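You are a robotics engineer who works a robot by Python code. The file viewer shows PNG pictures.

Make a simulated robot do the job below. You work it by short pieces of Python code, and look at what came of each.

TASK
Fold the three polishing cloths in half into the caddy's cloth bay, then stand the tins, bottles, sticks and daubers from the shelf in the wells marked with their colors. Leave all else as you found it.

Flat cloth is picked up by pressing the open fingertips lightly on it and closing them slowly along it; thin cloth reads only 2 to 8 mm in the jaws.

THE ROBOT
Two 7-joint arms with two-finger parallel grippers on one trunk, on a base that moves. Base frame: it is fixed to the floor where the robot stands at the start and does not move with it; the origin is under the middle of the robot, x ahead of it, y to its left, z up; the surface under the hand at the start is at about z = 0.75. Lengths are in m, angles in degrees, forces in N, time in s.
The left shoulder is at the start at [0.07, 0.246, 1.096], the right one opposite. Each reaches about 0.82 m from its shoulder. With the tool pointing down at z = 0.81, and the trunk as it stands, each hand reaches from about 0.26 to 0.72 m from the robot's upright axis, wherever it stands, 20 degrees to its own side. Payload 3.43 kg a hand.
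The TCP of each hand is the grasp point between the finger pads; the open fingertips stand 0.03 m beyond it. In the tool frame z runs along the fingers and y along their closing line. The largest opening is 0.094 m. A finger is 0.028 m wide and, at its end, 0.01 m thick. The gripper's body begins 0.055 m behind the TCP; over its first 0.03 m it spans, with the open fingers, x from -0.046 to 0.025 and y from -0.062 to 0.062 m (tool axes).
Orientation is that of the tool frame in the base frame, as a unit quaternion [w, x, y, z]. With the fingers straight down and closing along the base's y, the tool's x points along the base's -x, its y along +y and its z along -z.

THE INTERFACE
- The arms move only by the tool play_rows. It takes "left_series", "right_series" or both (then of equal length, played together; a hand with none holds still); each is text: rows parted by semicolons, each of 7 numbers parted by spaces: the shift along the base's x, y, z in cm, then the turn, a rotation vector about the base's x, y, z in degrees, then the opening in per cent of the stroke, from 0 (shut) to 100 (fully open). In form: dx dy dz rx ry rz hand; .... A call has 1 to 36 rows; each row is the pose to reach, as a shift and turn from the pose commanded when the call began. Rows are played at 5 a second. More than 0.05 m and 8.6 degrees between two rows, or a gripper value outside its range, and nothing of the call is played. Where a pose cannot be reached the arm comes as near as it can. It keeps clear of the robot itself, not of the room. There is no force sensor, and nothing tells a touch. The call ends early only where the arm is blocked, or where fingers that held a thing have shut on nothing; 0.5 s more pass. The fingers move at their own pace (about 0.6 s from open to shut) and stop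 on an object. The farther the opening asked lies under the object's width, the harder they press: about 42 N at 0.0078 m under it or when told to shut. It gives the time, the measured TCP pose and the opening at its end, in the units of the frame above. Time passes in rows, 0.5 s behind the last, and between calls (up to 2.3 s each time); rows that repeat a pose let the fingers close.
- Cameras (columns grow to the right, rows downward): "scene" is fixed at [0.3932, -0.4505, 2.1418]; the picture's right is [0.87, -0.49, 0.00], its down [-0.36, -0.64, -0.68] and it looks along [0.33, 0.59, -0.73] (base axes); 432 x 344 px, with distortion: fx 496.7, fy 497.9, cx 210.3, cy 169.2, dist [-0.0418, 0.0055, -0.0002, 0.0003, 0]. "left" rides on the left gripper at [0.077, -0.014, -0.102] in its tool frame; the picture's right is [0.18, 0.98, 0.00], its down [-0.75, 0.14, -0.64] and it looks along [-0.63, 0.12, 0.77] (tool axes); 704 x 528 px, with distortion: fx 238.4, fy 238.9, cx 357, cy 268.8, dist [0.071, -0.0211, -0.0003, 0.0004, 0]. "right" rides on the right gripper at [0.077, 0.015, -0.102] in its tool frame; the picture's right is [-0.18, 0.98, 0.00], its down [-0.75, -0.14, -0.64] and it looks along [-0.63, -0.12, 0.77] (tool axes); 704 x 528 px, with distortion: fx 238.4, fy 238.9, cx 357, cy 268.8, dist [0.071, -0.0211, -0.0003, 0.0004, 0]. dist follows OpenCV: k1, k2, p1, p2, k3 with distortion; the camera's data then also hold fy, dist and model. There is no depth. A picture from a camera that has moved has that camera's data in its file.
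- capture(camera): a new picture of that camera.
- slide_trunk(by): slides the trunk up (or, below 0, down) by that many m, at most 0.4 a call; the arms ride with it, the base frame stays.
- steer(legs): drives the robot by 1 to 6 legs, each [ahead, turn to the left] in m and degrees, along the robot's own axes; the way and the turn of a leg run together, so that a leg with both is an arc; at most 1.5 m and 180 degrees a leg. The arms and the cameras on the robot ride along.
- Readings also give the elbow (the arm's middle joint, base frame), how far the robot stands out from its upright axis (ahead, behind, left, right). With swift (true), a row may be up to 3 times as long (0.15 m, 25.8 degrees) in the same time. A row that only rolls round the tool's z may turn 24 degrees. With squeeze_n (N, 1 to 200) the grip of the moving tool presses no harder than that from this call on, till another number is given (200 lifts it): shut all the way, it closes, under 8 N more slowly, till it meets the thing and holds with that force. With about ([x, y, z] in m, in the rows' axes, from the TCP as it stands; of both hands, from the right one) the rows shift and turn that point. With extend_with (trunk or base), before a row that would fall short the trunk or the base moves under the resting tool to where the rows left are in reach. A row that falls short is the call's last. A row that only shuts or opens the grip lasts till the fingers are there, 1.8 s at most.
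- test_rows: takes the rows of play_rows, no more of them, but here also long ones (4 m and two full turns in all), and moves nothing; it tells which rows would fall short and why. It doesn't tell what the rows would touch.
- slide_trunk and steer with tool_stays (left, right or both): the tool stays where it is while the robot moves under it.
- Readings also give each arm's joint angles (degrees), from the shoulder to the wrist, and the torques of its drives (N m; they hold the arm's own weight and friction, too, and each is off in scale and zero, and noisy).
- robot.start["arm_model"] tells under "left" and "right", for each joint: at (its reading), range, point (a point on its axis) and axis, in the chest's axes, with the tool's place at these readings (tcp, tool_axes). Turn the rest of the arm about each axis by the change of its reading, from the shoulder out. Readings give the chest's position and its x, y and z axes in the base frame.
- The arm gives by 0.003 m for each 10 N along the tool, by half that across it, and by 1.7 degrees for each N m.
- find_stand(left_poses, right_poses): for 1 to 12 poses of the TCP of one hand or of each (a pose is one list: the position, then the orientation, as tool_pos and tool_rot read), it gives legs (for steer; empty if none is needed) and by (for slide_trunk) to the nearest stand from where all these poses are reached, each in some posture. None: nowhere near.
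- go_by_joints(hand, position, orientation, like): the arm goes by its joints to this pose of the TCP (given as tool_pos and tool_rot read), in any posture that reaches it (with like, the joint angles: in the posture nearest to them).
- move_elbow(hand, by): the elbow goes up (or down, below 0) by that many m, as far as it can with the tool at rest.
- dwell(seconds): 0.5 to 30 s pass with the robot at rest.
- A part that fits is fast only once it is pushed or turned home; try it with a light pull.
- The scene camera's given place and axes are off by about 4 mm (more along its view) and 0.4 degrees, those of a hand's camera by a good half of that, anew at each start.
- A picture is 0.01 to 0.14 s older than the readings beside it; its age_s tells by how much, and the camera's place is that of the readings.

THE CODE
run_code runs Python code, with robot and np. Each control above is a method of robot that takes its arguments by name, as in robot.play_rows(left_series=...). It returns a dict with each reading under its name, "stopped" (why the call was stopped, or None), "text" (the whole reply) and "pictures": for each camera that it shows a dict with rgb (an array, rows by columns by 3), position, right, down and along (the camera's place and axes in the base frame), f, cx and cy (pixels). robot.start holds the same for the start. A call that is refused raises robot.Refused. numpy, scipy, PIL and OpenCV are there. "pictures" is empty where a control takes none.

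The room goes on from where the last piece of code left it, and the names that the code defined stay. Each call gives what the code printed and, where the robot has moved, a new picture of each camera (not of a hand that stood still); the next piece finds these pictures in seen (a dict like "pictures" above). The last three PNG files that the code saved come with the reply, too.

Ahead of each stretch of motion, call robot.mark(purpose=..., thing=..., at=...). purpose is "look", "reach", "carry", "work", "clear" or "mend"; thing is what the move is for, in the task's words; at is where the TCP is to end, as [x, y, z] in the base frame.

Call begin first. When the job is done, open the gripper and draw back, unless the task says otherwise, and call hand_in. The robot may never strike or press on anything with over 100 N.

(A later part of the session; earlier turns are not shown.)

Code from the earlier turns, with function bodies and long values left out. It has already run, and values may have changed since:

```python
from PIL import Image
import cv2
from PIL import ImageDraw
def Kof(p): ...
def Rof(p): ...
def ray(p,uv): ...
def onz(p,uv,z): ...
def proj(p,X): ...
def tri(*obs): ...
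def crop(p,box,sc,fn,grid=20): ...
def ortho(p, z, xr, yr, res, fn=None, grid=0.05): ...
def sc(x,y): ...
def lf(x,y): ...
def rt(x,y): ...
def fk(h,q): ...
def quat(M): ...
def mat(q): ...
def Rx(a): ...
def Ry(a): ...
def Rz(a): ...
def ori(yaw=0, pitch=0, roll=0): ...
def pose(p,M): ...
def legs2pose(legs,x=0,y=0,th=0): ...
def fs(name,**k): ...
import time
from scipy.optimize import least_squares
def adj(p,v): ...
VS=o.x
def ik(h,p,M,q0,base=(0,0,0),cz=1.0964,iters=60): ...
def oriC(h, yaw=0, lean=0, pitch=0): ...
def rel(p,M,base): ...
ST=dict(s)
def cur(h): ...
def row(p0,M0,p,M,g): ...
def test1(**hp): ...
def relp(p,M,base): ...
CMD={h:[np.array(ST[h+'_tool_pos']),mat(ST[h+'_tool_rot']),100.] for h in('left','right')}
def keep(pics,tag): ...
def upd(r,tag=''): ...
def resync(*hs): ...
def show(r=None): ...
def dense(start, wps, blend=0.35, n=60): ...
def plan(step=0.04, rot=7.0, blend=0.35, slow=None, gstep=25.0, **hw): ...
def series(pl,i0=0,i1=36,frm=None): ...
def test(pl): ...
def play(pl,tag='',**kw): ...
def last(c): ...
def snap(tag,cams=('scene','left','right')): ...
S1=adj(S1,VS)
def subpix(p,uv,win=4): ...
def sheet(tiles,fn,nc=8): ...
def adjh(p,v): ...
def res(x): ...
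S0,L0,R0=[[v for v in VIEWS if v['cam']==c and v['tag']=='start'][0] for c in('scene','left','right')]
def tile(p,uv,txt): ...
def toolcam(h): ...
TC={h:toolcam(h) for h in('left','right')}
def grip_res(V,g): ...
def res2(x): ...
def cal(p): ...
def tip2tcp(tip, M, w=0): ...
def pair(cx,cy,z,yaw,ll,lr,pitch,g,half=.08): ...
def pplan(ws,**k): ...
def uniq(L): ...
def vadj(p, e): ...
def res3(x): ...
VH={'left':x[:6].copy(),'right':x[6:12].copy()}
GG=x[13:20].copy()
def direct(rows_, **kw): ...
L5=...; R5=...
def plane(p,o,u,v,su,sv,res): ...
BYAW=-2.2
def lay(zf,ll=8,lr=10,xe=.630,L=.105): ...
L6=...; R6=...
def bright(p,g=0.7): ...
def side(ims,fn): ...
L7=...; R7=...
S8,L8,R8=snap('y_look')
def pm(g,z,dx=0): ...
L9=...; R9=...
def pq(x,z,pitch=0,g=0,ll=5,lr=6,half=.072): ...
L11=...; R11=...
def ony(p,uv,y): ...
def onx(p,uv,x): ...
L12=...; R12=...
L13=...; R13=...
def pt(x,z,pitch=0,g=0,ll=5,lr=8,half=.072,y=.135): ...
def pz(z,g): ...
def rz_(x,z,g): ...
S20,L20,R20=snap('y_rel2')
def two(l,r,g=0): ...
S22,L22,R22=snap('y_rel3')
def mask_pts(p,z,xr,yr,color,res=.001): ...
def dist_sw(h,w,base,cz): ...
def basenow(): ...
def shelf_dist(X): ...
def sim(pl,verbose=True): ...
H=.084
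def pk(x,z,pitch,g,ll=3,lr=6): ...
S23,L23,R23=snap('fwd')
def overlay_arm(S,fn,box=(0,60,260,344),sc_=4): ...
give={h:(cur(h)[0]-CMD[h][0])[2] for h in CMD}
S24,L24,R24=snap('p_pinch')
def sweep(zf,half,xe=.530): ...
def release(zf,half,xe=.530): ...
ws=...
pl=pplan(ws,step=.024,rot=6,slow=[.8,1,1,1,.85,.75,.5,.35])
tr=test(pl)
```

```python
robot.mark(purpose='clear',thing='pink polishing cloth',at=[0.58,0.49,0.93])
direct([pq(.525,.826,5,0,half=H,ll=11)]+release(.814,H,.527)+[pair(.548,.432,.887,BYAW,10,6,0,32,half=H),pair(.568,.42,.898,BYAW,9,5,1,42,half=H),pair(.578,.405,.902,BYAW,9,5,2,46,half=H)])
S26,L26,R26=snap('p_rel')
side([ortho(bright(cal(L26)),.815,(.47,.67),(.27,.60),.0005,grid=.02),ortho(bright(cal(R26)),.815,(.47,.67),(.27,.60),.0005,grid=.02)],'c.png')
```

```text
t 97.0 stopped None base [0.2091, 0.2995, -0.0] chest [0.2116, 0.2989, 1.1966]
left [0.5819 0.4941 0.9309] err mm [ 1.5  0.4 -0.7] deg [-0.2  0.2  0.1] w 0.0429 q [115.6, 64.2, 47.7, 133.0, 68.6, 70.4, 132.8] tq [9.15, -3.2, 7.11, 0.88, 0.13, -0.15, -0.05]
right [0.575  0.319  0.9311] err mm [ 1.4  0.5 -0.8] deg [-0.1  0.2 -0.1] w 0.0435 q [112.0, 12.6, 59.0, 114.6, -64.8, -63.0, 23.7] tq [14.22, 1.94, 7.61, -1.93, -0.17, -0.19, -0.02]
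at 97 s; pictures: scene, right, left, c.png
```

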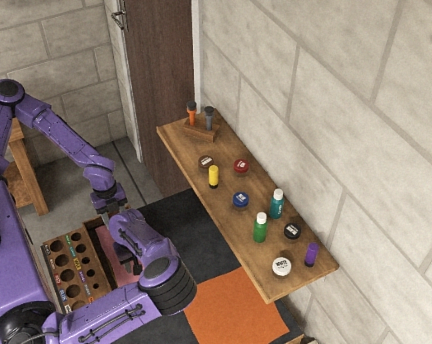

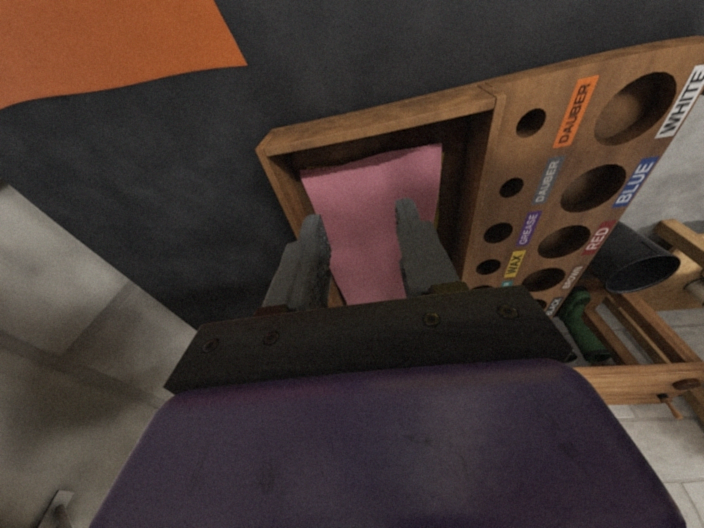

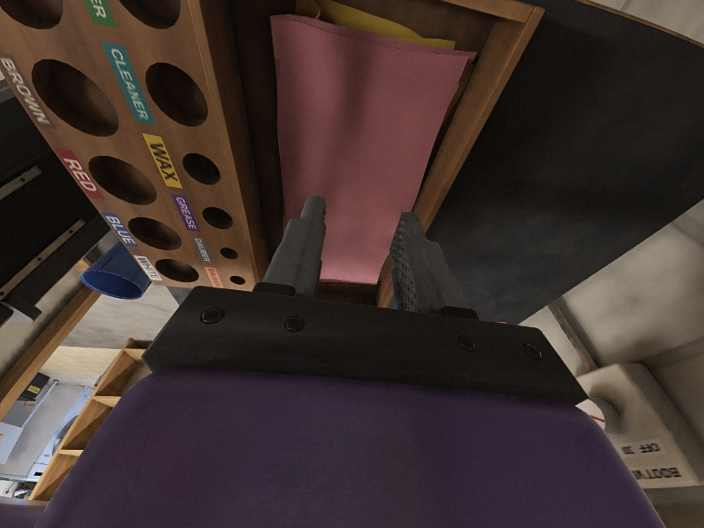

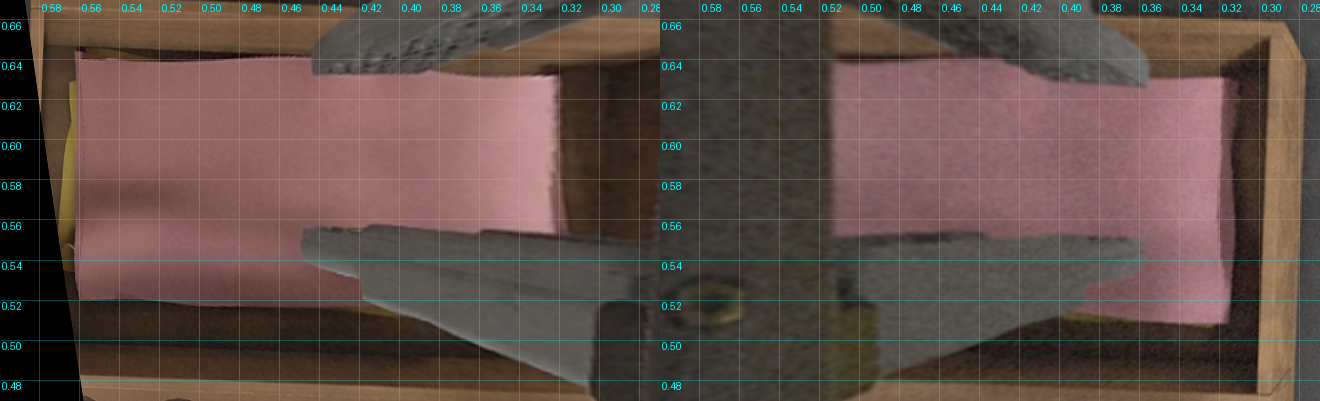

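```python
for h in CMD: CMD[h][0]=CMD[h][0]+np.array([.0015,.0003,-.0014])
def po(x,z,pitch,g,ll=8,lr=3): return pair(x,.104,z,-4.3,ll,lr,pitch,g,half=H)
pl=pplan([pair(.665,.19,.90,-3.5,9,4,10,46,half=H),po(.745,.846,15,45),po(.7635,.816,6,45),po(.7635,.805,0,45)],step=.038,slow=[1,.9,.55,.4],rot=6)
for h in pl: pl[h]+=[po(.7635,z,0,45)[h] for z in(.8015,.7992)]
tr=test(pl); sm=sim(pl); print(tr,sm)
if 'every' in tr[1] and min(v[0] for v in sm.values())>.06:
    robot.mark(purpose='reach',thing='orange polishing cloth',at=[float(v) for v in pl['left'][-1][0]])
    play(pl); print(ST['left_elbow'],ST['right_elbow'])
    give={h:(cur(h)[0]-CMD[h][0])[2] for h in CMD}; print(give)
    if all(.002<g<.005 for g in give.values()):
        robot.mark(purpose='work',thing='orange polishing cloth',at=[float(v) for v in pl['left'][-1][0]])
        direct([po(.7635,.7992,0,g) for g in(38,32,26,20,14,7,0,0)])
    S27,L27,R27=snap('o_pinch')
    side([ortho(bright(cal(L27)),.80,(.61,.93),(.08,.28),.0004,grid=.02),ortho(bright(cal(R27)),.80,(.61,.93),(-.06,.14),.0004,grid=.02)],'c.png')
```

```text
(19, 'every row is in reach') {'left': (np.float64(0.077), 14, [78.0, -16.0, 67.0, 33.0, 85.0, 76.0, 111.0], [0.544, 0.439, 1.128]), 'right': (np.float64(0.071), 16, [97.0, 42.0, 48.0, 82.0, -58.0, -62.0, -36.0], [0.512, -0.124, 1.207])}
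t 101.5 stopped None base [0.2091, 0.2995, -0.0] chest [0.2106, 0.2982, 1.1971]
left [0.7703 0.1912 0.8326] err mm [ 0.2 -0.7  3.7] deg [-0.1  0.  -0.3] w 0.0403 q [77.8, -15.9, 68.0, 32.5, 84.4, 76.3, 110.6] tq [13.41, -1.13, 2.31, -0.9, -0.19, 0.12, -0.02]
right [0.7563 0.0185 0.8309] err mm [-0.8 -0.2  1.7] deg [-0.1  0.3  0.2] w 0.0407 q [97.2, 41.8, 48.8, 82.4, -58.0, -62.6, -36.0] tq [16.22, 0.5, 6.67, -1.28, -0.11, -0.21, -0.11]
[0.544, 0.438, 1.129] [0.512, -0.125, 1.207]
{'left': np.float64(0.003691957937752899), 'right': np.float64(0.001741113957362761)}
at 102 s; pictures: scene, right, left, c.png
```

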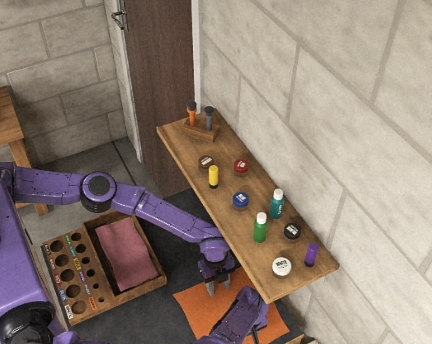

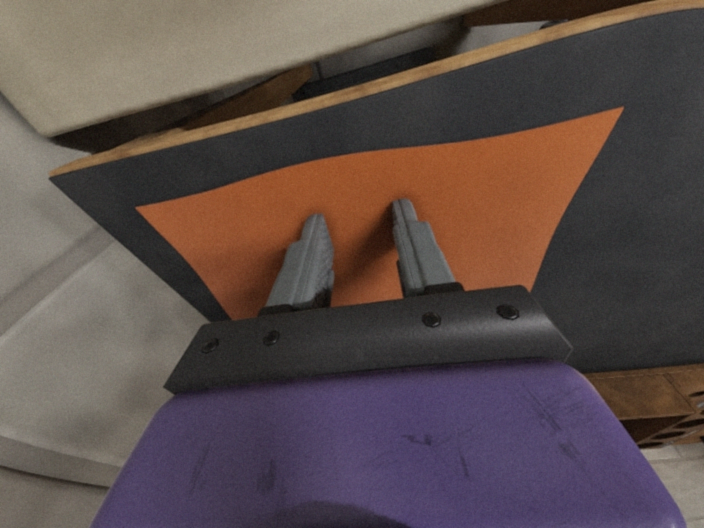

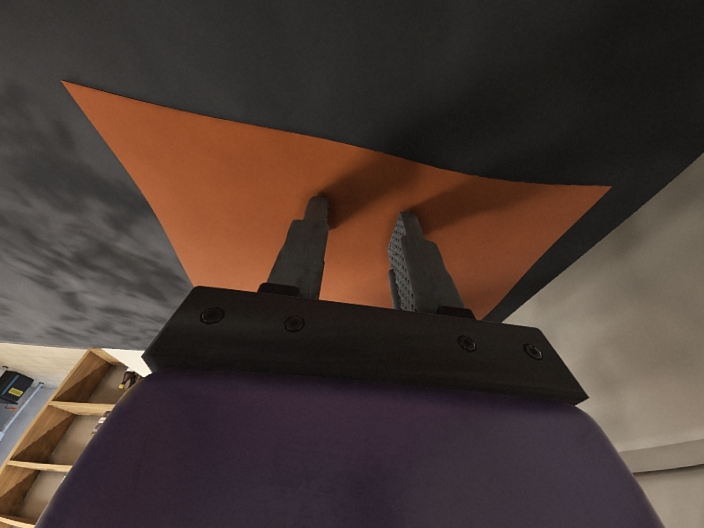

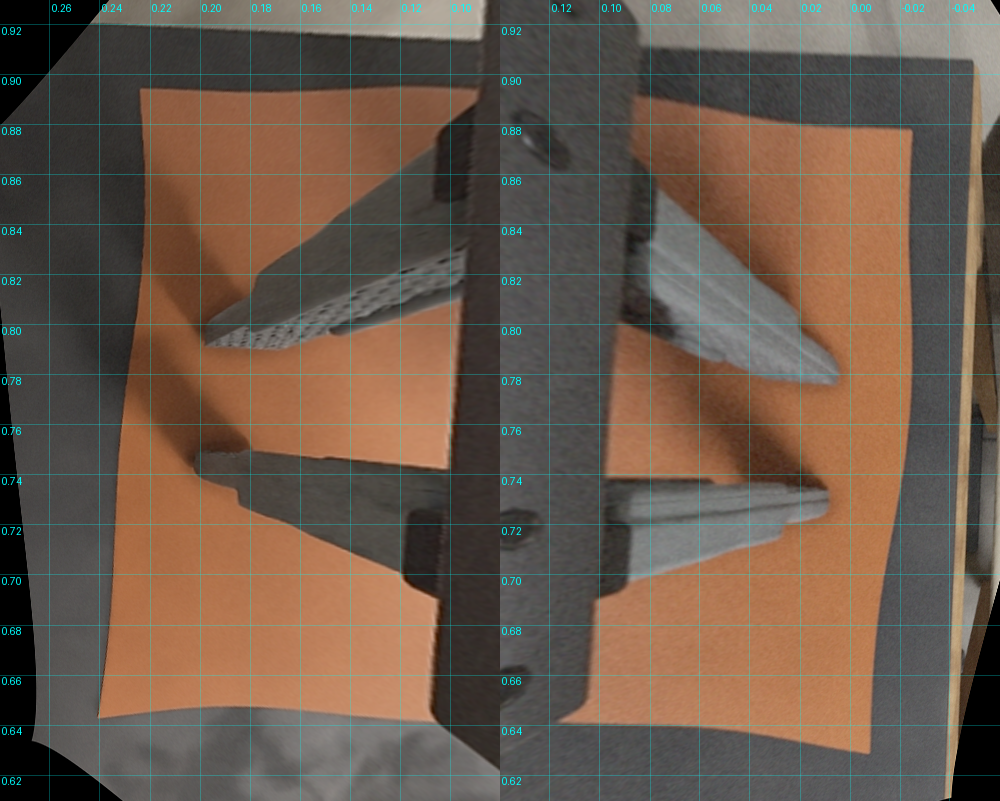

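```python
def po2(g): return {'left':po(.7635,.7998,0,g)['left'],'right':po(.7635,.7980,0,g)['right']}
robot.mark(purpose='work',thing='orange polishing cloth',at=[0.77,0.191,0.83])
direct([po2(43)]+[po2(g) for g in(38,32,26,20,14,7,0,0)])
S27,L27,R27=snap('o_pinch2')
side([ortho(bright(cal(L27)),.80,(.61,.93),(.08,.28),.0004,grid=.02),ortho(bright(cal(R27)),.80,(.61,.93),(-.06,.14),.0004,grid=.02)],'c.png')
```

```text
t 104.7 stopped None base [0.2091, 0.2995, -0.0] chest [0.2103, 0.2988, 1.1971]
left [0.7707 0.1918 0.8343] err mm [ 0.6 -0.1  4.8] deg [-0.  -0.2  0.1] w 0.0019 q [78.1, -15.8, 68.0, 33.0, 84.2, 76.2, 111.4] tq [11.88, -2.32, 3.5, -0.16, 0.33, 0.0, -0.1]
right [0.7569 0.0187 0.8309] err mm [-0.2  0.   2.9] deg [ 0.1 -0.1  0. ] w 0.0019 q [97.2, 41.9, 48.8, 82.4, -58.2, -62.1, -36.2] tq [15.58, -0.14, 6.5, -1.33, 0.1, -0.13, -0.03]
at 105 s; pictures: scene, right, left, c.png
```

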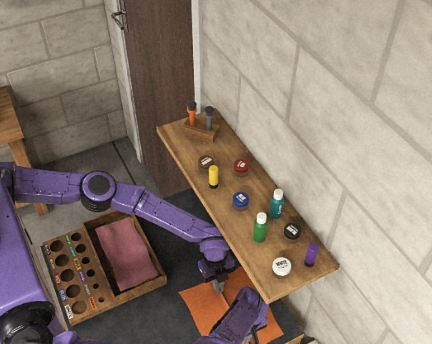

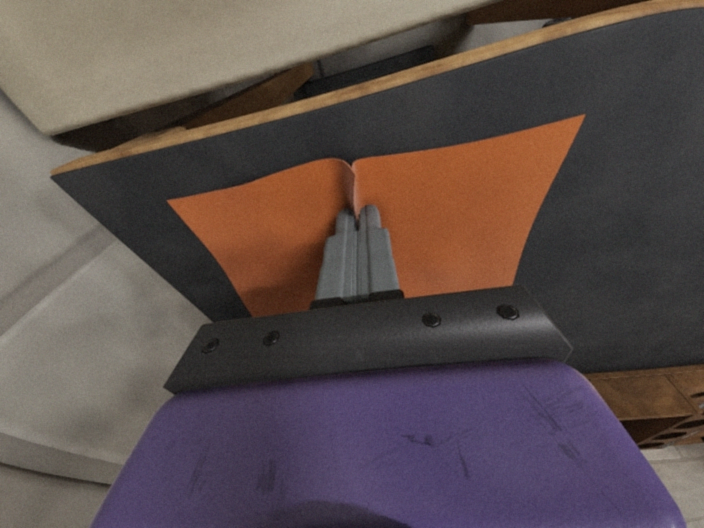

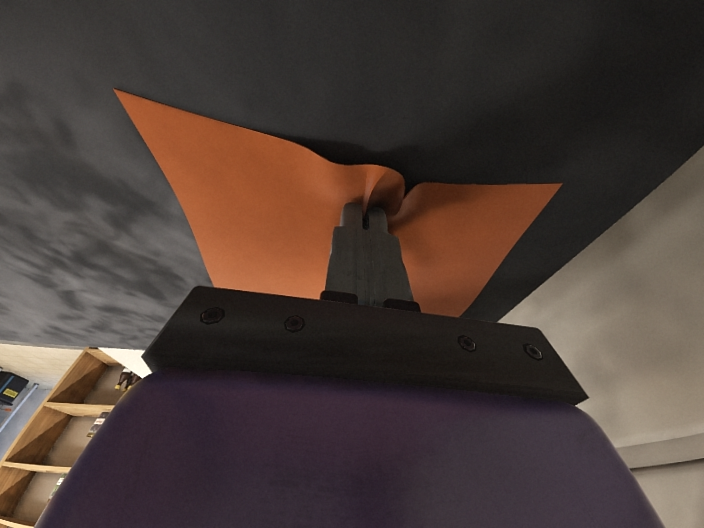

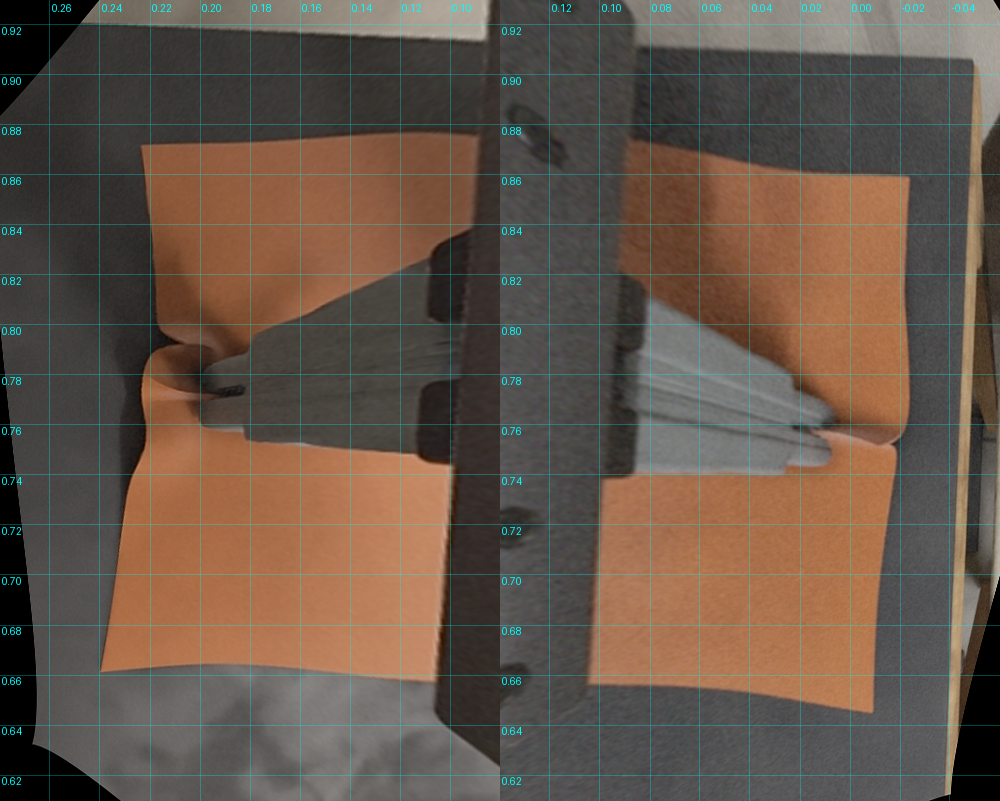

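```python
ws=[po(.759,.825,13,0),pair(.742,.107,.885,-3.8,8,4,22,0,half=H),pair(.712,.15,.955,-3,7,5,20,0,half=H),pair(.697,.41,.955,BYAW,6,6,17,0,half=H)]+sweep(.818,H,.528)
pl=pplan(ws,step=.03,rot=6,slow=[.65,.8,.9,1,.6,.65,.6,.4,.28]); tr=test(pl); sm=sim(pl); print(tr,sm)
if 'every' in tr[1] and min(v[0] for v in sm.values())>.062:
    robot.mark(purpose='carry',thing='orange polishing cloth',at=[float(v) for v in pl['left'][-1][0]])
    play(pl); S28,L28,R28=snap('o_laid')
    crop(bright(R28,.55),(140,100,450,330),4,'a.png',20)
    crop(bright(L28,.55),(290,100,600,330),4,'b.png',20)
    side([ortho(bright(cal(L28)),.819,(.47,.67),(.43,.60),.0003,grid=.02),ortho(bright(cal(R28)),.819,(.47,.67),(.27,.44),.0003,grid=.02)],'c.png')
```

```text
(33, 'every row is in reach') {'left': (np.float64(0.082), 1, [112.0, 75.0, 33.0, 139.0, 50.0, 60.0, 138.0], [0.373, 0.821, 1.208]), 'right': (np.float64(0.077), 0, [107.0, -1.0, 53.0, 115.0, -84.0, -54.0, 42.0], [0.562, 0.079, 1.263])}
t 112.0 stopped None base [0.2091, 0.2995, -0.0] chest [0.2117, 0.2984, 1.1961]
left [0.5289 0.5258 0.86  ] err mm [ 0.  -0.5  0.7] deg [-0.1  0.1  0.2] w 0.0019 q [112.9, 75.8, 32.5, 139.0, 49.9, 59.9, 137.6] tq [6.8, -3.66, 5.3, 2.92, 0.06, -0.09, 0.0]
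right [0.5222 0.3493 0.8603] err mm [ 0.1 -0.3  0.6] deg [ 0.   0.  -0.1] w 0.0019 q [106.9, -0.7, 53.3, 115.2, -83.6, -54.3, 42.3] tq [12.03, 1.97, 7.2, -0.69, -0.19, -0.05, -0.04]
at 112 s; pictures: scene, right, left, a.png, b.png, c.png
```

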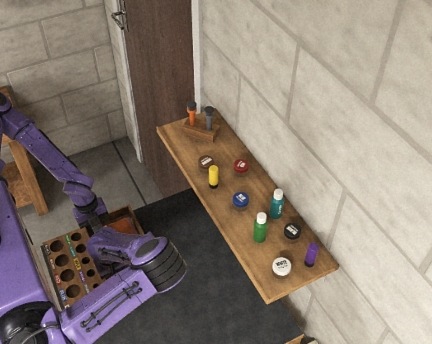

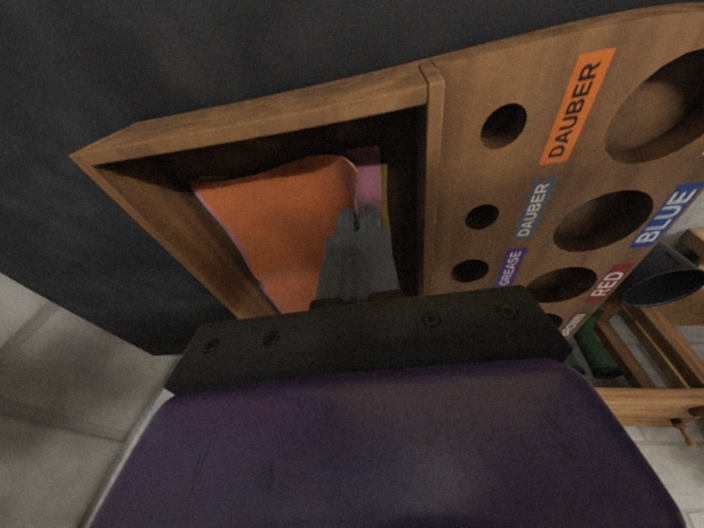

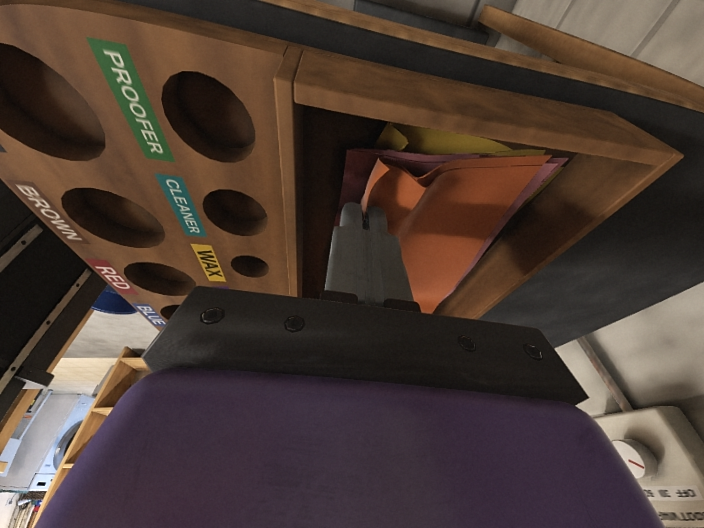

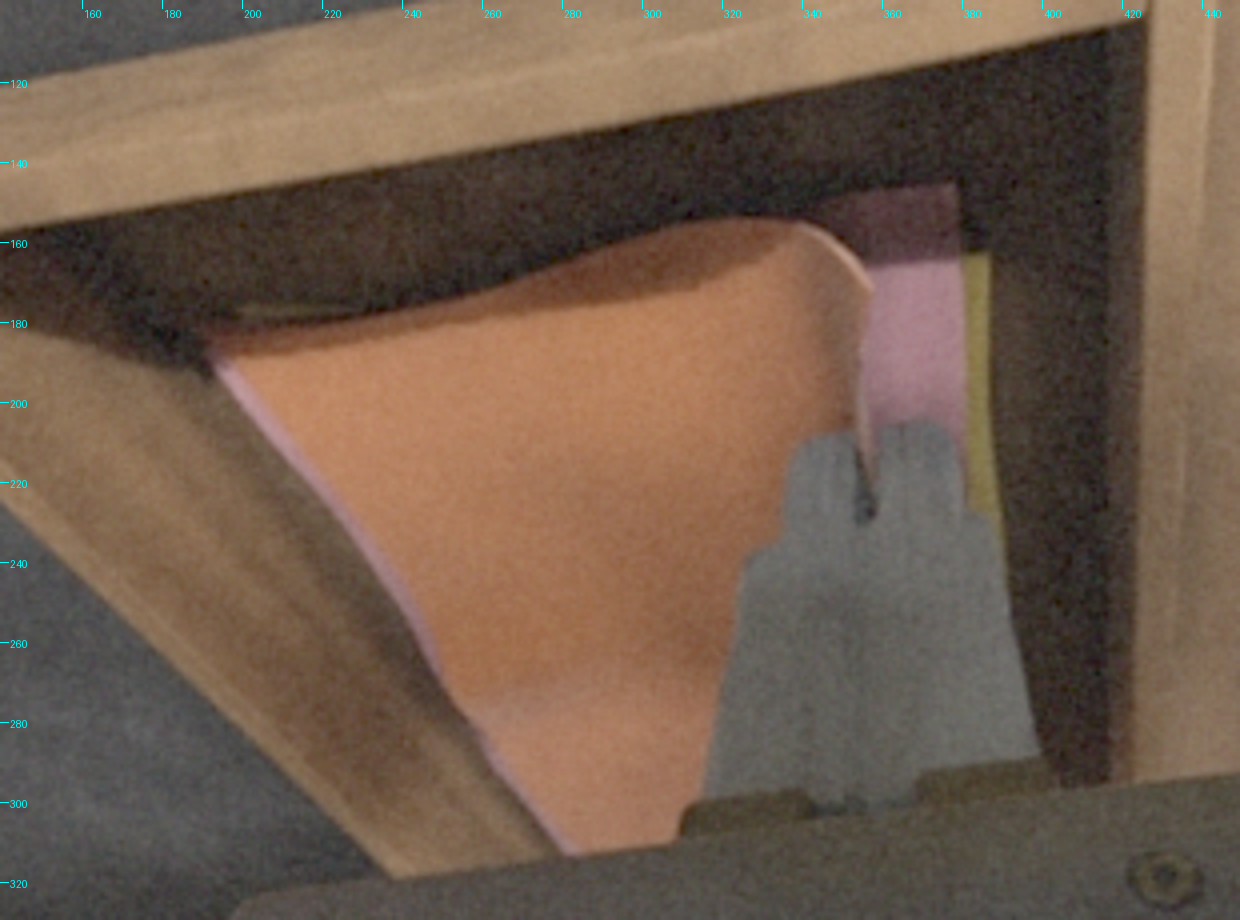

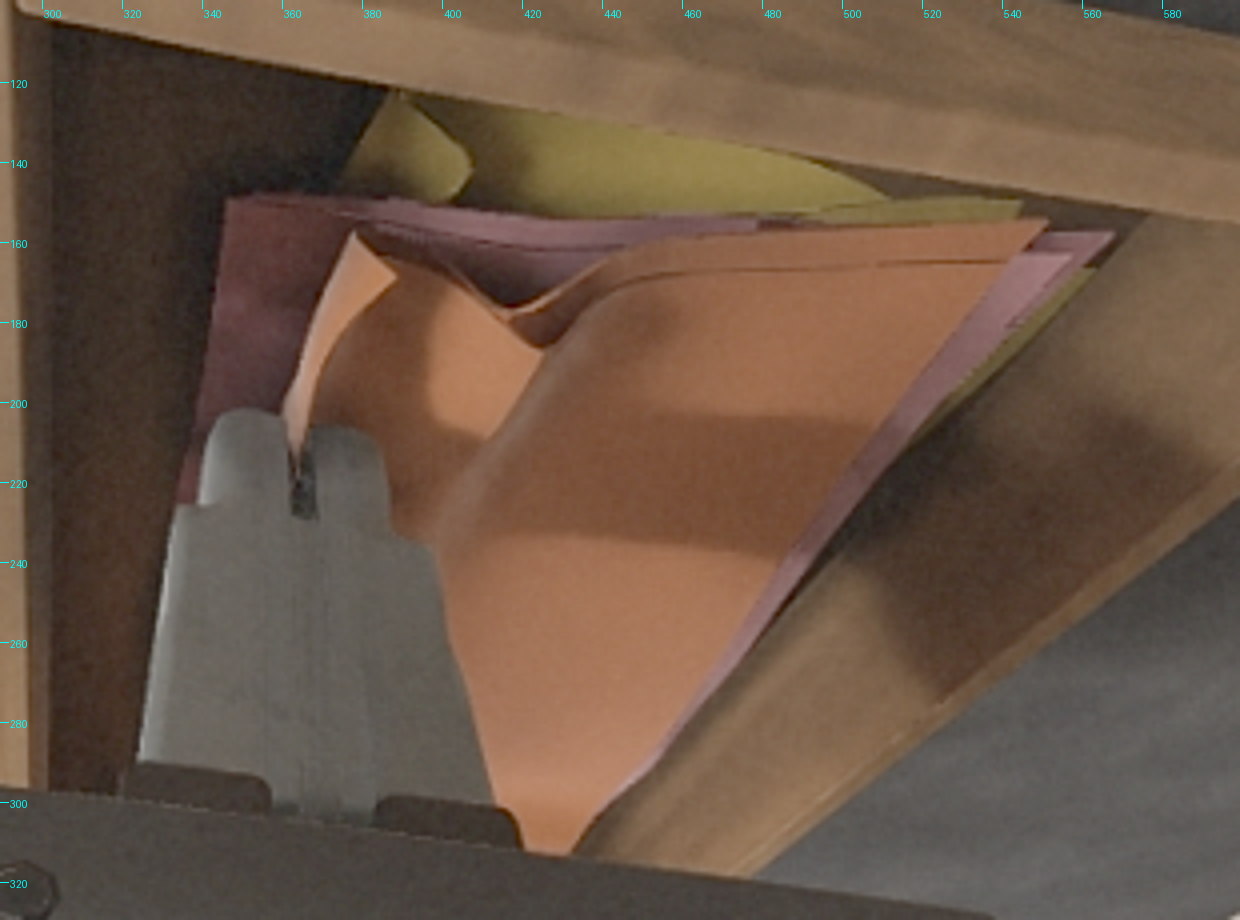

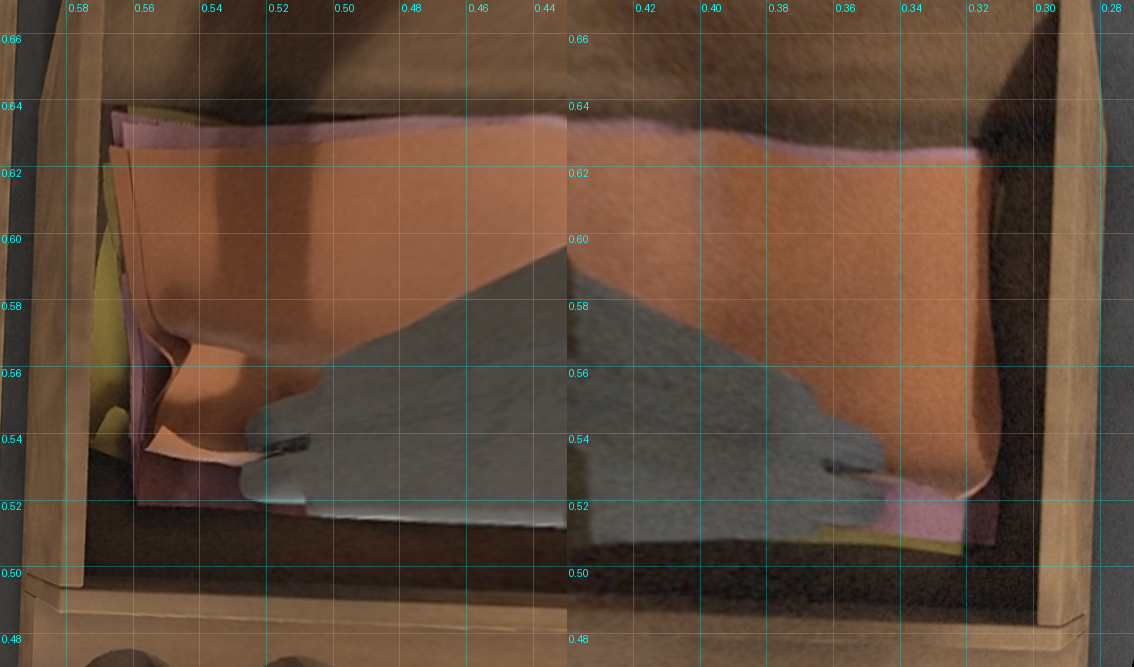

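```python
robot.mark(purpose='clear',thing='orange polishing cloth',at=[0.57,0.53,0.96])
direct([pq(.524,.83,5,0,half=H,ll=11)]+release(.818,H,.526)+[pair(.545,.436,.895,BYAW,10,6,0,35,half=.087),pair(.56,.436,.916,BYAW,9,6,0,50,half=.092),pair(.567,.436,.928,BYAW,9,6,0,60,half=.095)])
S29,L29,R29=snap('o_rel')
side([ortho(bright(cal(L29)),.819,(.47,.67),(.27,.60),.0005,grid=.02),ortho(bright(cal(R29)),.819,(.47,.67),(.27,.60),.0005,grid=.02)],'c.png')
```

```text
t 114.7 stopped None base [0.2091, 0.2995, -0.0] chest [0.2118, 0.2986, 1.1957]
left [0.571  0.5352 0.9579] err mm [ 0.2 -0.4  0.3] deg [ 0.1  0.1 -0.1] w 0.0568 q [127.6, 74.5, 40.7, 135.2, 70.8, 79.6, 120.1] tq [8.21, -5.05, 6.82, 0.86, 0.16, 0.09, -0.13]
right [0.563  0.3383 0.9588] err mm [-0.2  0.4  1. ] deg [0.1 0.2 0. ] w 0.0568 q [114.5, 11.3, 62.5, 114.3, -57.9, -64.3, 22.9] tq [13.48, 3.1, 7.36, -2.27, 0.01, -0.1, -0.11]
at 115 s; pictures: scene, right, left, c.png
```

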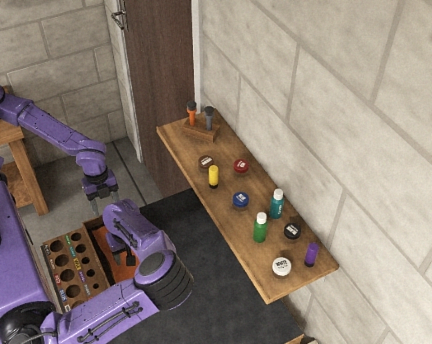

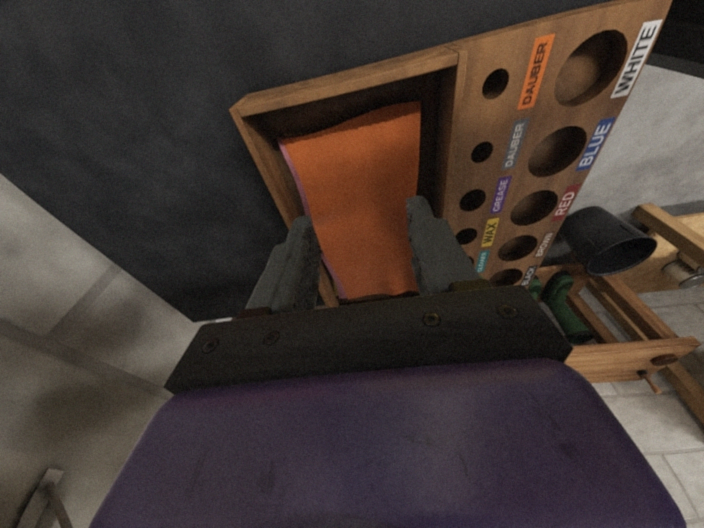

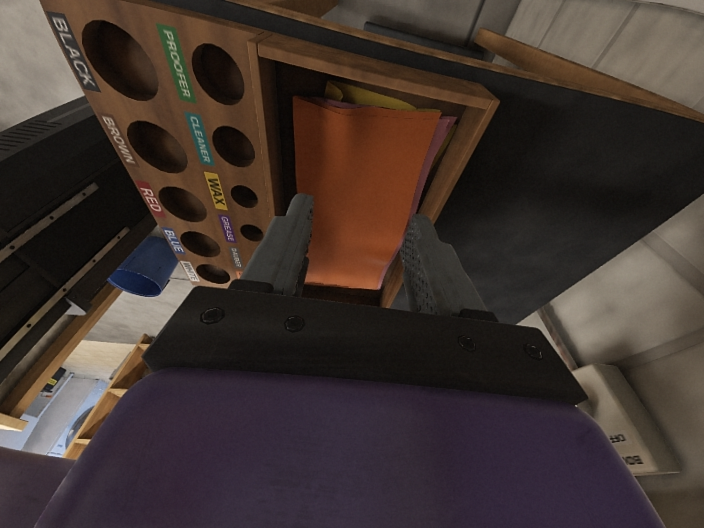

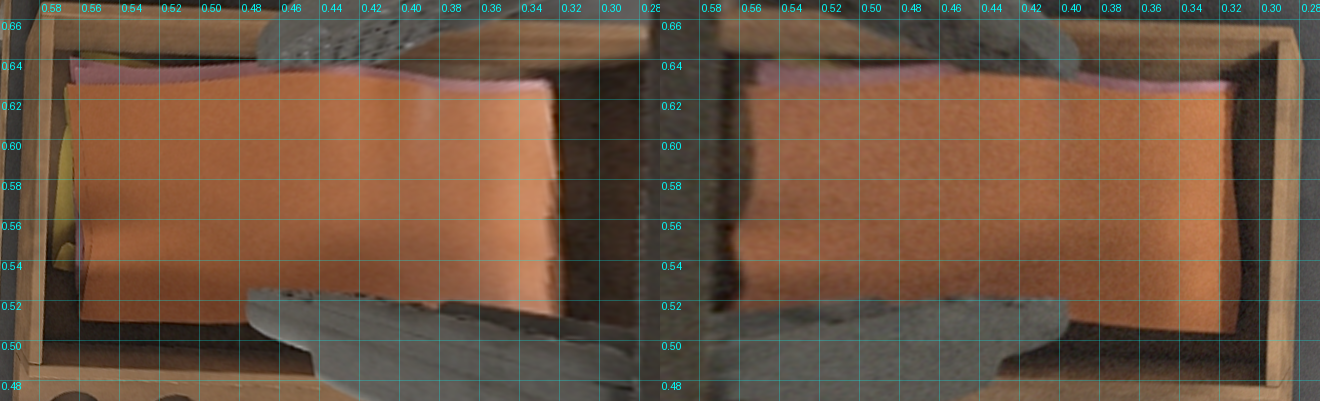

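```python
from scipy.ndimage import map_coordinates, gaussian_filter, gaussian_filter1d
W0={'white':((648,121),.022),'blue':((745,151),.022),'red':((838,181),.022),'brown':((929,208),.022),'black':((1017,234),.022),
    'orange':((612,263),.009),'grey':((686,285),.009),'purple':((759,306),.013),'yellow':((830,325),.013),'teal':((898,344),.017),'green':((967,362),.017)}
ZD=.824
WELL={k:np.append(onz(cal(L0),lf(*uv),ZD)[:2],r) for k,(uv,r) in W0.items()}
def fingermask(p,uv):
    # True where a pixel may be hidden by the gripper
    T=TCc[p['cam']]; w=p['gw']/2; m=np.zeros((528,704),np.uint8)
    for sy in(-1,1):
        P=np.array([[xx,sy*(w+yy),zz] for xx in(-.016,.016) for yy in(-.002,.022) for zz in(.032,-.05)])
        cv2.fillConvexPoly(m,cv2.convexHull(proj(T,P).astype(np.int32)),1)
    poly=[(135,365),(190,280),(545,320),(592,400),(680,528),(30,528)] if p['cam']=='left' else [(160,388),(200,320),(530,280),(578,355),(690,528),(85,528)]
    cv2.fillPoly(m,[np.array(poly,np.int32)],1)
    u=np.clip(uv.round().astype(int),0,[703,527]); return m[u[:,1],u[:,0]]>0
TCc={h:adjh(TC[h],VH[h]) for h in TC}
def rim_points(p,pc,c,z,rng=.0035,n=28):
    g=p.setdefault('gray',gaussian_filter(np.log(p['rgb'][...,0].astype(float)+8),.6))
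    an=np.linspace(0,2*np.pi,n,endpoint=False); rr=c[2]+np.linspace(-rng,rng,41)
    P=np.stack([c[0]+np.cos(an)[:,None]*rr,c[1]+np.sin(an)[:,None]*rr,np.full((n,41),z)],-1)
    cc=(np.array([c[0],c[1],z])-pc['position'])@Rof(pc)
    if cc[2]<=0 or np.hypot(*cc[:2])/cc[2]>1.7: return np.zeros((0,2))
    uv=proj(pc,P.reshape(-1,3)).reshape(n,41,2); I=map_coordinates(g,[uv[...,1],uv[...,0]],order=1,mode='nearest')
    I=np.exp(I); D=gaussian_filter1d(I,1.5,axis=1,order=1); out=[]
    hid=fingermask(p,uv[:,20])
    for i in range(n):
        if hid[i] or uv[i].min()<3 or uv[i,:,0].max()>700 or uv[i,:,1].max()>524: continue
        if np.linalg.norm(uv[i,0]-uv[i,-1])<3.5: continue
        j=int(np.argmax(D[i]))
        if j<4 or j>36 or I[i,min(j+12,40)]/I[i,max(j-12,0)]<1.25: continue
        a,b,c_=D[i,j-1:j+2]; t=j+.5*(a-c_)/(a-2*b+c_-1e-12); k=int(t); f=t-k
        out.append(uv[i,k]*(1-f)+uv[i,k+1]*f)
    return np.array(out).reshape(-1,2)
def normd(p,uv):
    n=cv2.undistortPointsIter(np.array(uv,float).reshape(-1,1,2),Kof(p),np.array(p['dist'],float),None,None,(3,50,1e-9))[:,0]
    return np.hstack([n,np.ones((len(n),1))])
WV=[L0,R0,L5,R5,L6,R6,L7,R7,L8,R8,L9,R9,L11,R11,L12,R12,L13,R13,L20,R20,L22,R22,L26,R26,L29,R29]
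WN=list(WELL)
def collect(views,errs=None,rng=.0035):
    out=[]
    for i,p in enumerate(views):
        pc=cal(p) if errs is None else vadj(cal(p),errs[i]); U=[];I=[]
        for j,k in enumerate(WN):
            u=rim_points(p,pc,WELL[k],ZD,rng)
            if len(u)>=8: U.append(u); I+= [j]*len(u)
        out.append((normd(p,np.vstack(U)),np.array(I)) if U else (np.zeros((0,3)),np.zeros(0,int)))
    return out
from scipy.sparse import lil_matrix
def fitwells(views,data,E0=None):
    nv=len(views)
    def res(x):
        V={'left':x[:6],'right':x[6:12]}; z=x[12]; g=x[13:20]; Wl=x[20:53].reshape(-1,3); E=x[53:].reshape(-1,6); o=[]
        for p,e,(N,I) in zip(views,E,data):
            c=vadj(adjh(p,V[p['cam']]),e); D=N@Rof(c).T; t=(z-c['position'][2])/D[:,2]; X=c['position']+D*t[:,None]
            rr=np.linalg.norm(X[:,:2]-Wl[I,:2],axis=1)-Wl[I,2]; o.append(rr/(np.linalg.norm(D,axis=1)*t/238*1.6))
        sg=np.array([.003]*3+[np.radians(.3)]*3)
        return np.concatenate(o+[grip_res(V,g),x[:6]/sg,x[6:12]/sg,(E/np.array([.0005]*3+[np.radians(.12)]*3)).ravel()])
    x0=np.concatenate([VH['left'],VH['right'],[ZD],GG,np.array([WELL[k] for k in WN]).ravel(),np.zeros(6*nv) if E0 is None else E0.ravel()])
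    return least_squares(res,x0,loss='cauchy',f_scale=1.5,x_scale=1e-3,max_nfev=12)
t0=time.time(); data=collect(WV,rng=.005); print([len(d[1]) for d in data])
o=fitwells(WV,data); print(time.time()-t0)
def takefit(o):
    global VH,GG,ZD,EW,TCc
    x=o.x; VH={'left':x[:6].copy(),'right':x[6:12].copy()}; GG=x[13:20].copy(); ZD=x[12]; EW=x[53:].reshape(-1,6)
    for k,w in zip(WN,x[20:53].reshape(-1,3)): WELL[k]=w.copy()
    TCc={h:adjh(TC[h],VH[h]) for h in TC}
    print('L',x[:3]*1000,np.degrees(x[3:6]),'R',x[6:9]*1000,np.degrees(x[9:12]),'z',ZD,'g',GG); print({k:v.round(4).tolist() for k,v in WELL.items()})
takefit(o)
```

```text
[308, 140, 42, 139, 118, 116, 238, 246, 177, 163, 135, 139, 183, 172, 171, 180, 157, 158, 209, 213, 234, 233, 227, 202, 201, 194]
7.6464314460754395
L [-5.5402 -2.0284  1.6708] [-0.2549  0.1162 -0.0607] R [-1.2495 -1.9384 -1.5228] [ 0.259  -0.3634 -0.082 ] z 0.8226893743293443 g [ 0.0133  0.0234 -0.0635  0.0219  0.0399  0.0009 -0.0002]
{'white': [0.3844, 0.3243, 0.0223], 'blue': [0.3869, 0.3832, 0.0222], 'red': [0.389, 0.4421, 0.0223], 'brown': [0.3915, 0.501, 0.0222], 'black': [0.3939, 0.56, 0.0222], 'orange': [0.4502, 0.3158, 0.0092], 'grey': [0.4522, 0.3653, 0.0092], 'purple': [0.4541, 0.4148, 0.0132], 'yellow': [0.4561, 0.4644, 0.0133], 'teal': [0.4581, 0.5139, 0.0173], 'green': [0.46, 0.5635, 0.0173]}
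at 115 s; pictures: none, as the robot has not moved
```

```python
data=collect(WV,EW,rng=.003); o=fitwells(WV,data,EW); takefit(o)
print(np.round(EW[:,:3].std(0)*1000,2),np.round(np.degrees(EW[:,3:]).std(0),3))
for h in('left','right'):
    e=EW[[p['cam']==h for p in WV]]; print(h,(e[:,:3].mean(0)*1000).round(2),np.degrees(e[:,3:].mean(0)).round(2))
def circ(c,z,n=48):
    a=np.linspace(0,2*np.pi,n+1); return np.stack([c[0]+c[2]*np.cos(a),c[1]+c[2]*np.sin(a),np.full(n+1,z)],1)
def draw(p,box,sc_,curves,g=.6,pc=None,pts=()):
    pc=pc or cal(p); im=Image.fromarray(bright(p,g)['rgb']).crop(box).resize(((box[2]-box[0])*sc_,(box[3]-box[1])*sc_),Image.BICUBIC); d=ImageDraw.Draw(im)
    for P,col in curves:
        uv=(proj(pc,P)+.5-box[:2])*sc_
        for a in uv[::1]: d.ellipse([a[0]-.8,a[1]-.8,a[0]+.8,a[1]+.8],fill=col)
    return im
cv_=[(circ(WELL[k],ZD),'cyan') for k in WN]+[(circ(WELL[k],ZD-.014,24),'yellow') for k in WN]+[(circ(WELL[k],ZD-.020,24),'red') for k in WN]
draw(L20,(0,0,280,300),4,cv_,.45).save('a.png'); draw(R20,(460,0,704,300),4,cv_,.45).save('b.png')
draw(S1,(30,220,120,325),10,cv_[:11],.8,pc=adj(last('scene'),VS)).save('c.png')
```

```text
L [-5.5906 -1.9403  1.6951] [-0.2303  0.1221 -0.0434] R [-1.281  -1.9979 -1.5143] [ 0.2394 -0.3547 -0.074 ] z 0.8226930750323606 g [ 0.0133  0.0234 -0.0636  0.0219  0.0398  0.0009 -0.0002]
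{'white': [0.3844, 0.3244, 0.0223], 'blue': [0.3869, 0.3833, 0.0222], 'red': [0.3891, 0.4421, 0.0223], 'brown': [0.3915, 0.501, 0.0223], 'black': [0.3938, 0.56, 0.0222], 'orange': [0.4502, 0.3158, 0.0093], 'grey': [0.4522, 0.3653, 0.0093], 'purple': [0.4541, 0.4148, 0.0133], 'yellow': [0.4561, 0.4644, 0.0133], 'teal': [0.4581, 0.5139, 0.0173], 'green': [0.46, 0.5635, 0.0173]}
[0.38 0.12 0.08] [0.066 0.065 0.024]
left [-0.12 -0.02 -0.01] [-0.    0.01  0.  ]
right [0.14 0.02 0.01] [0.04 0.01 0.  ]
at 115 s; pictures: a.png, b.png, c.png
```

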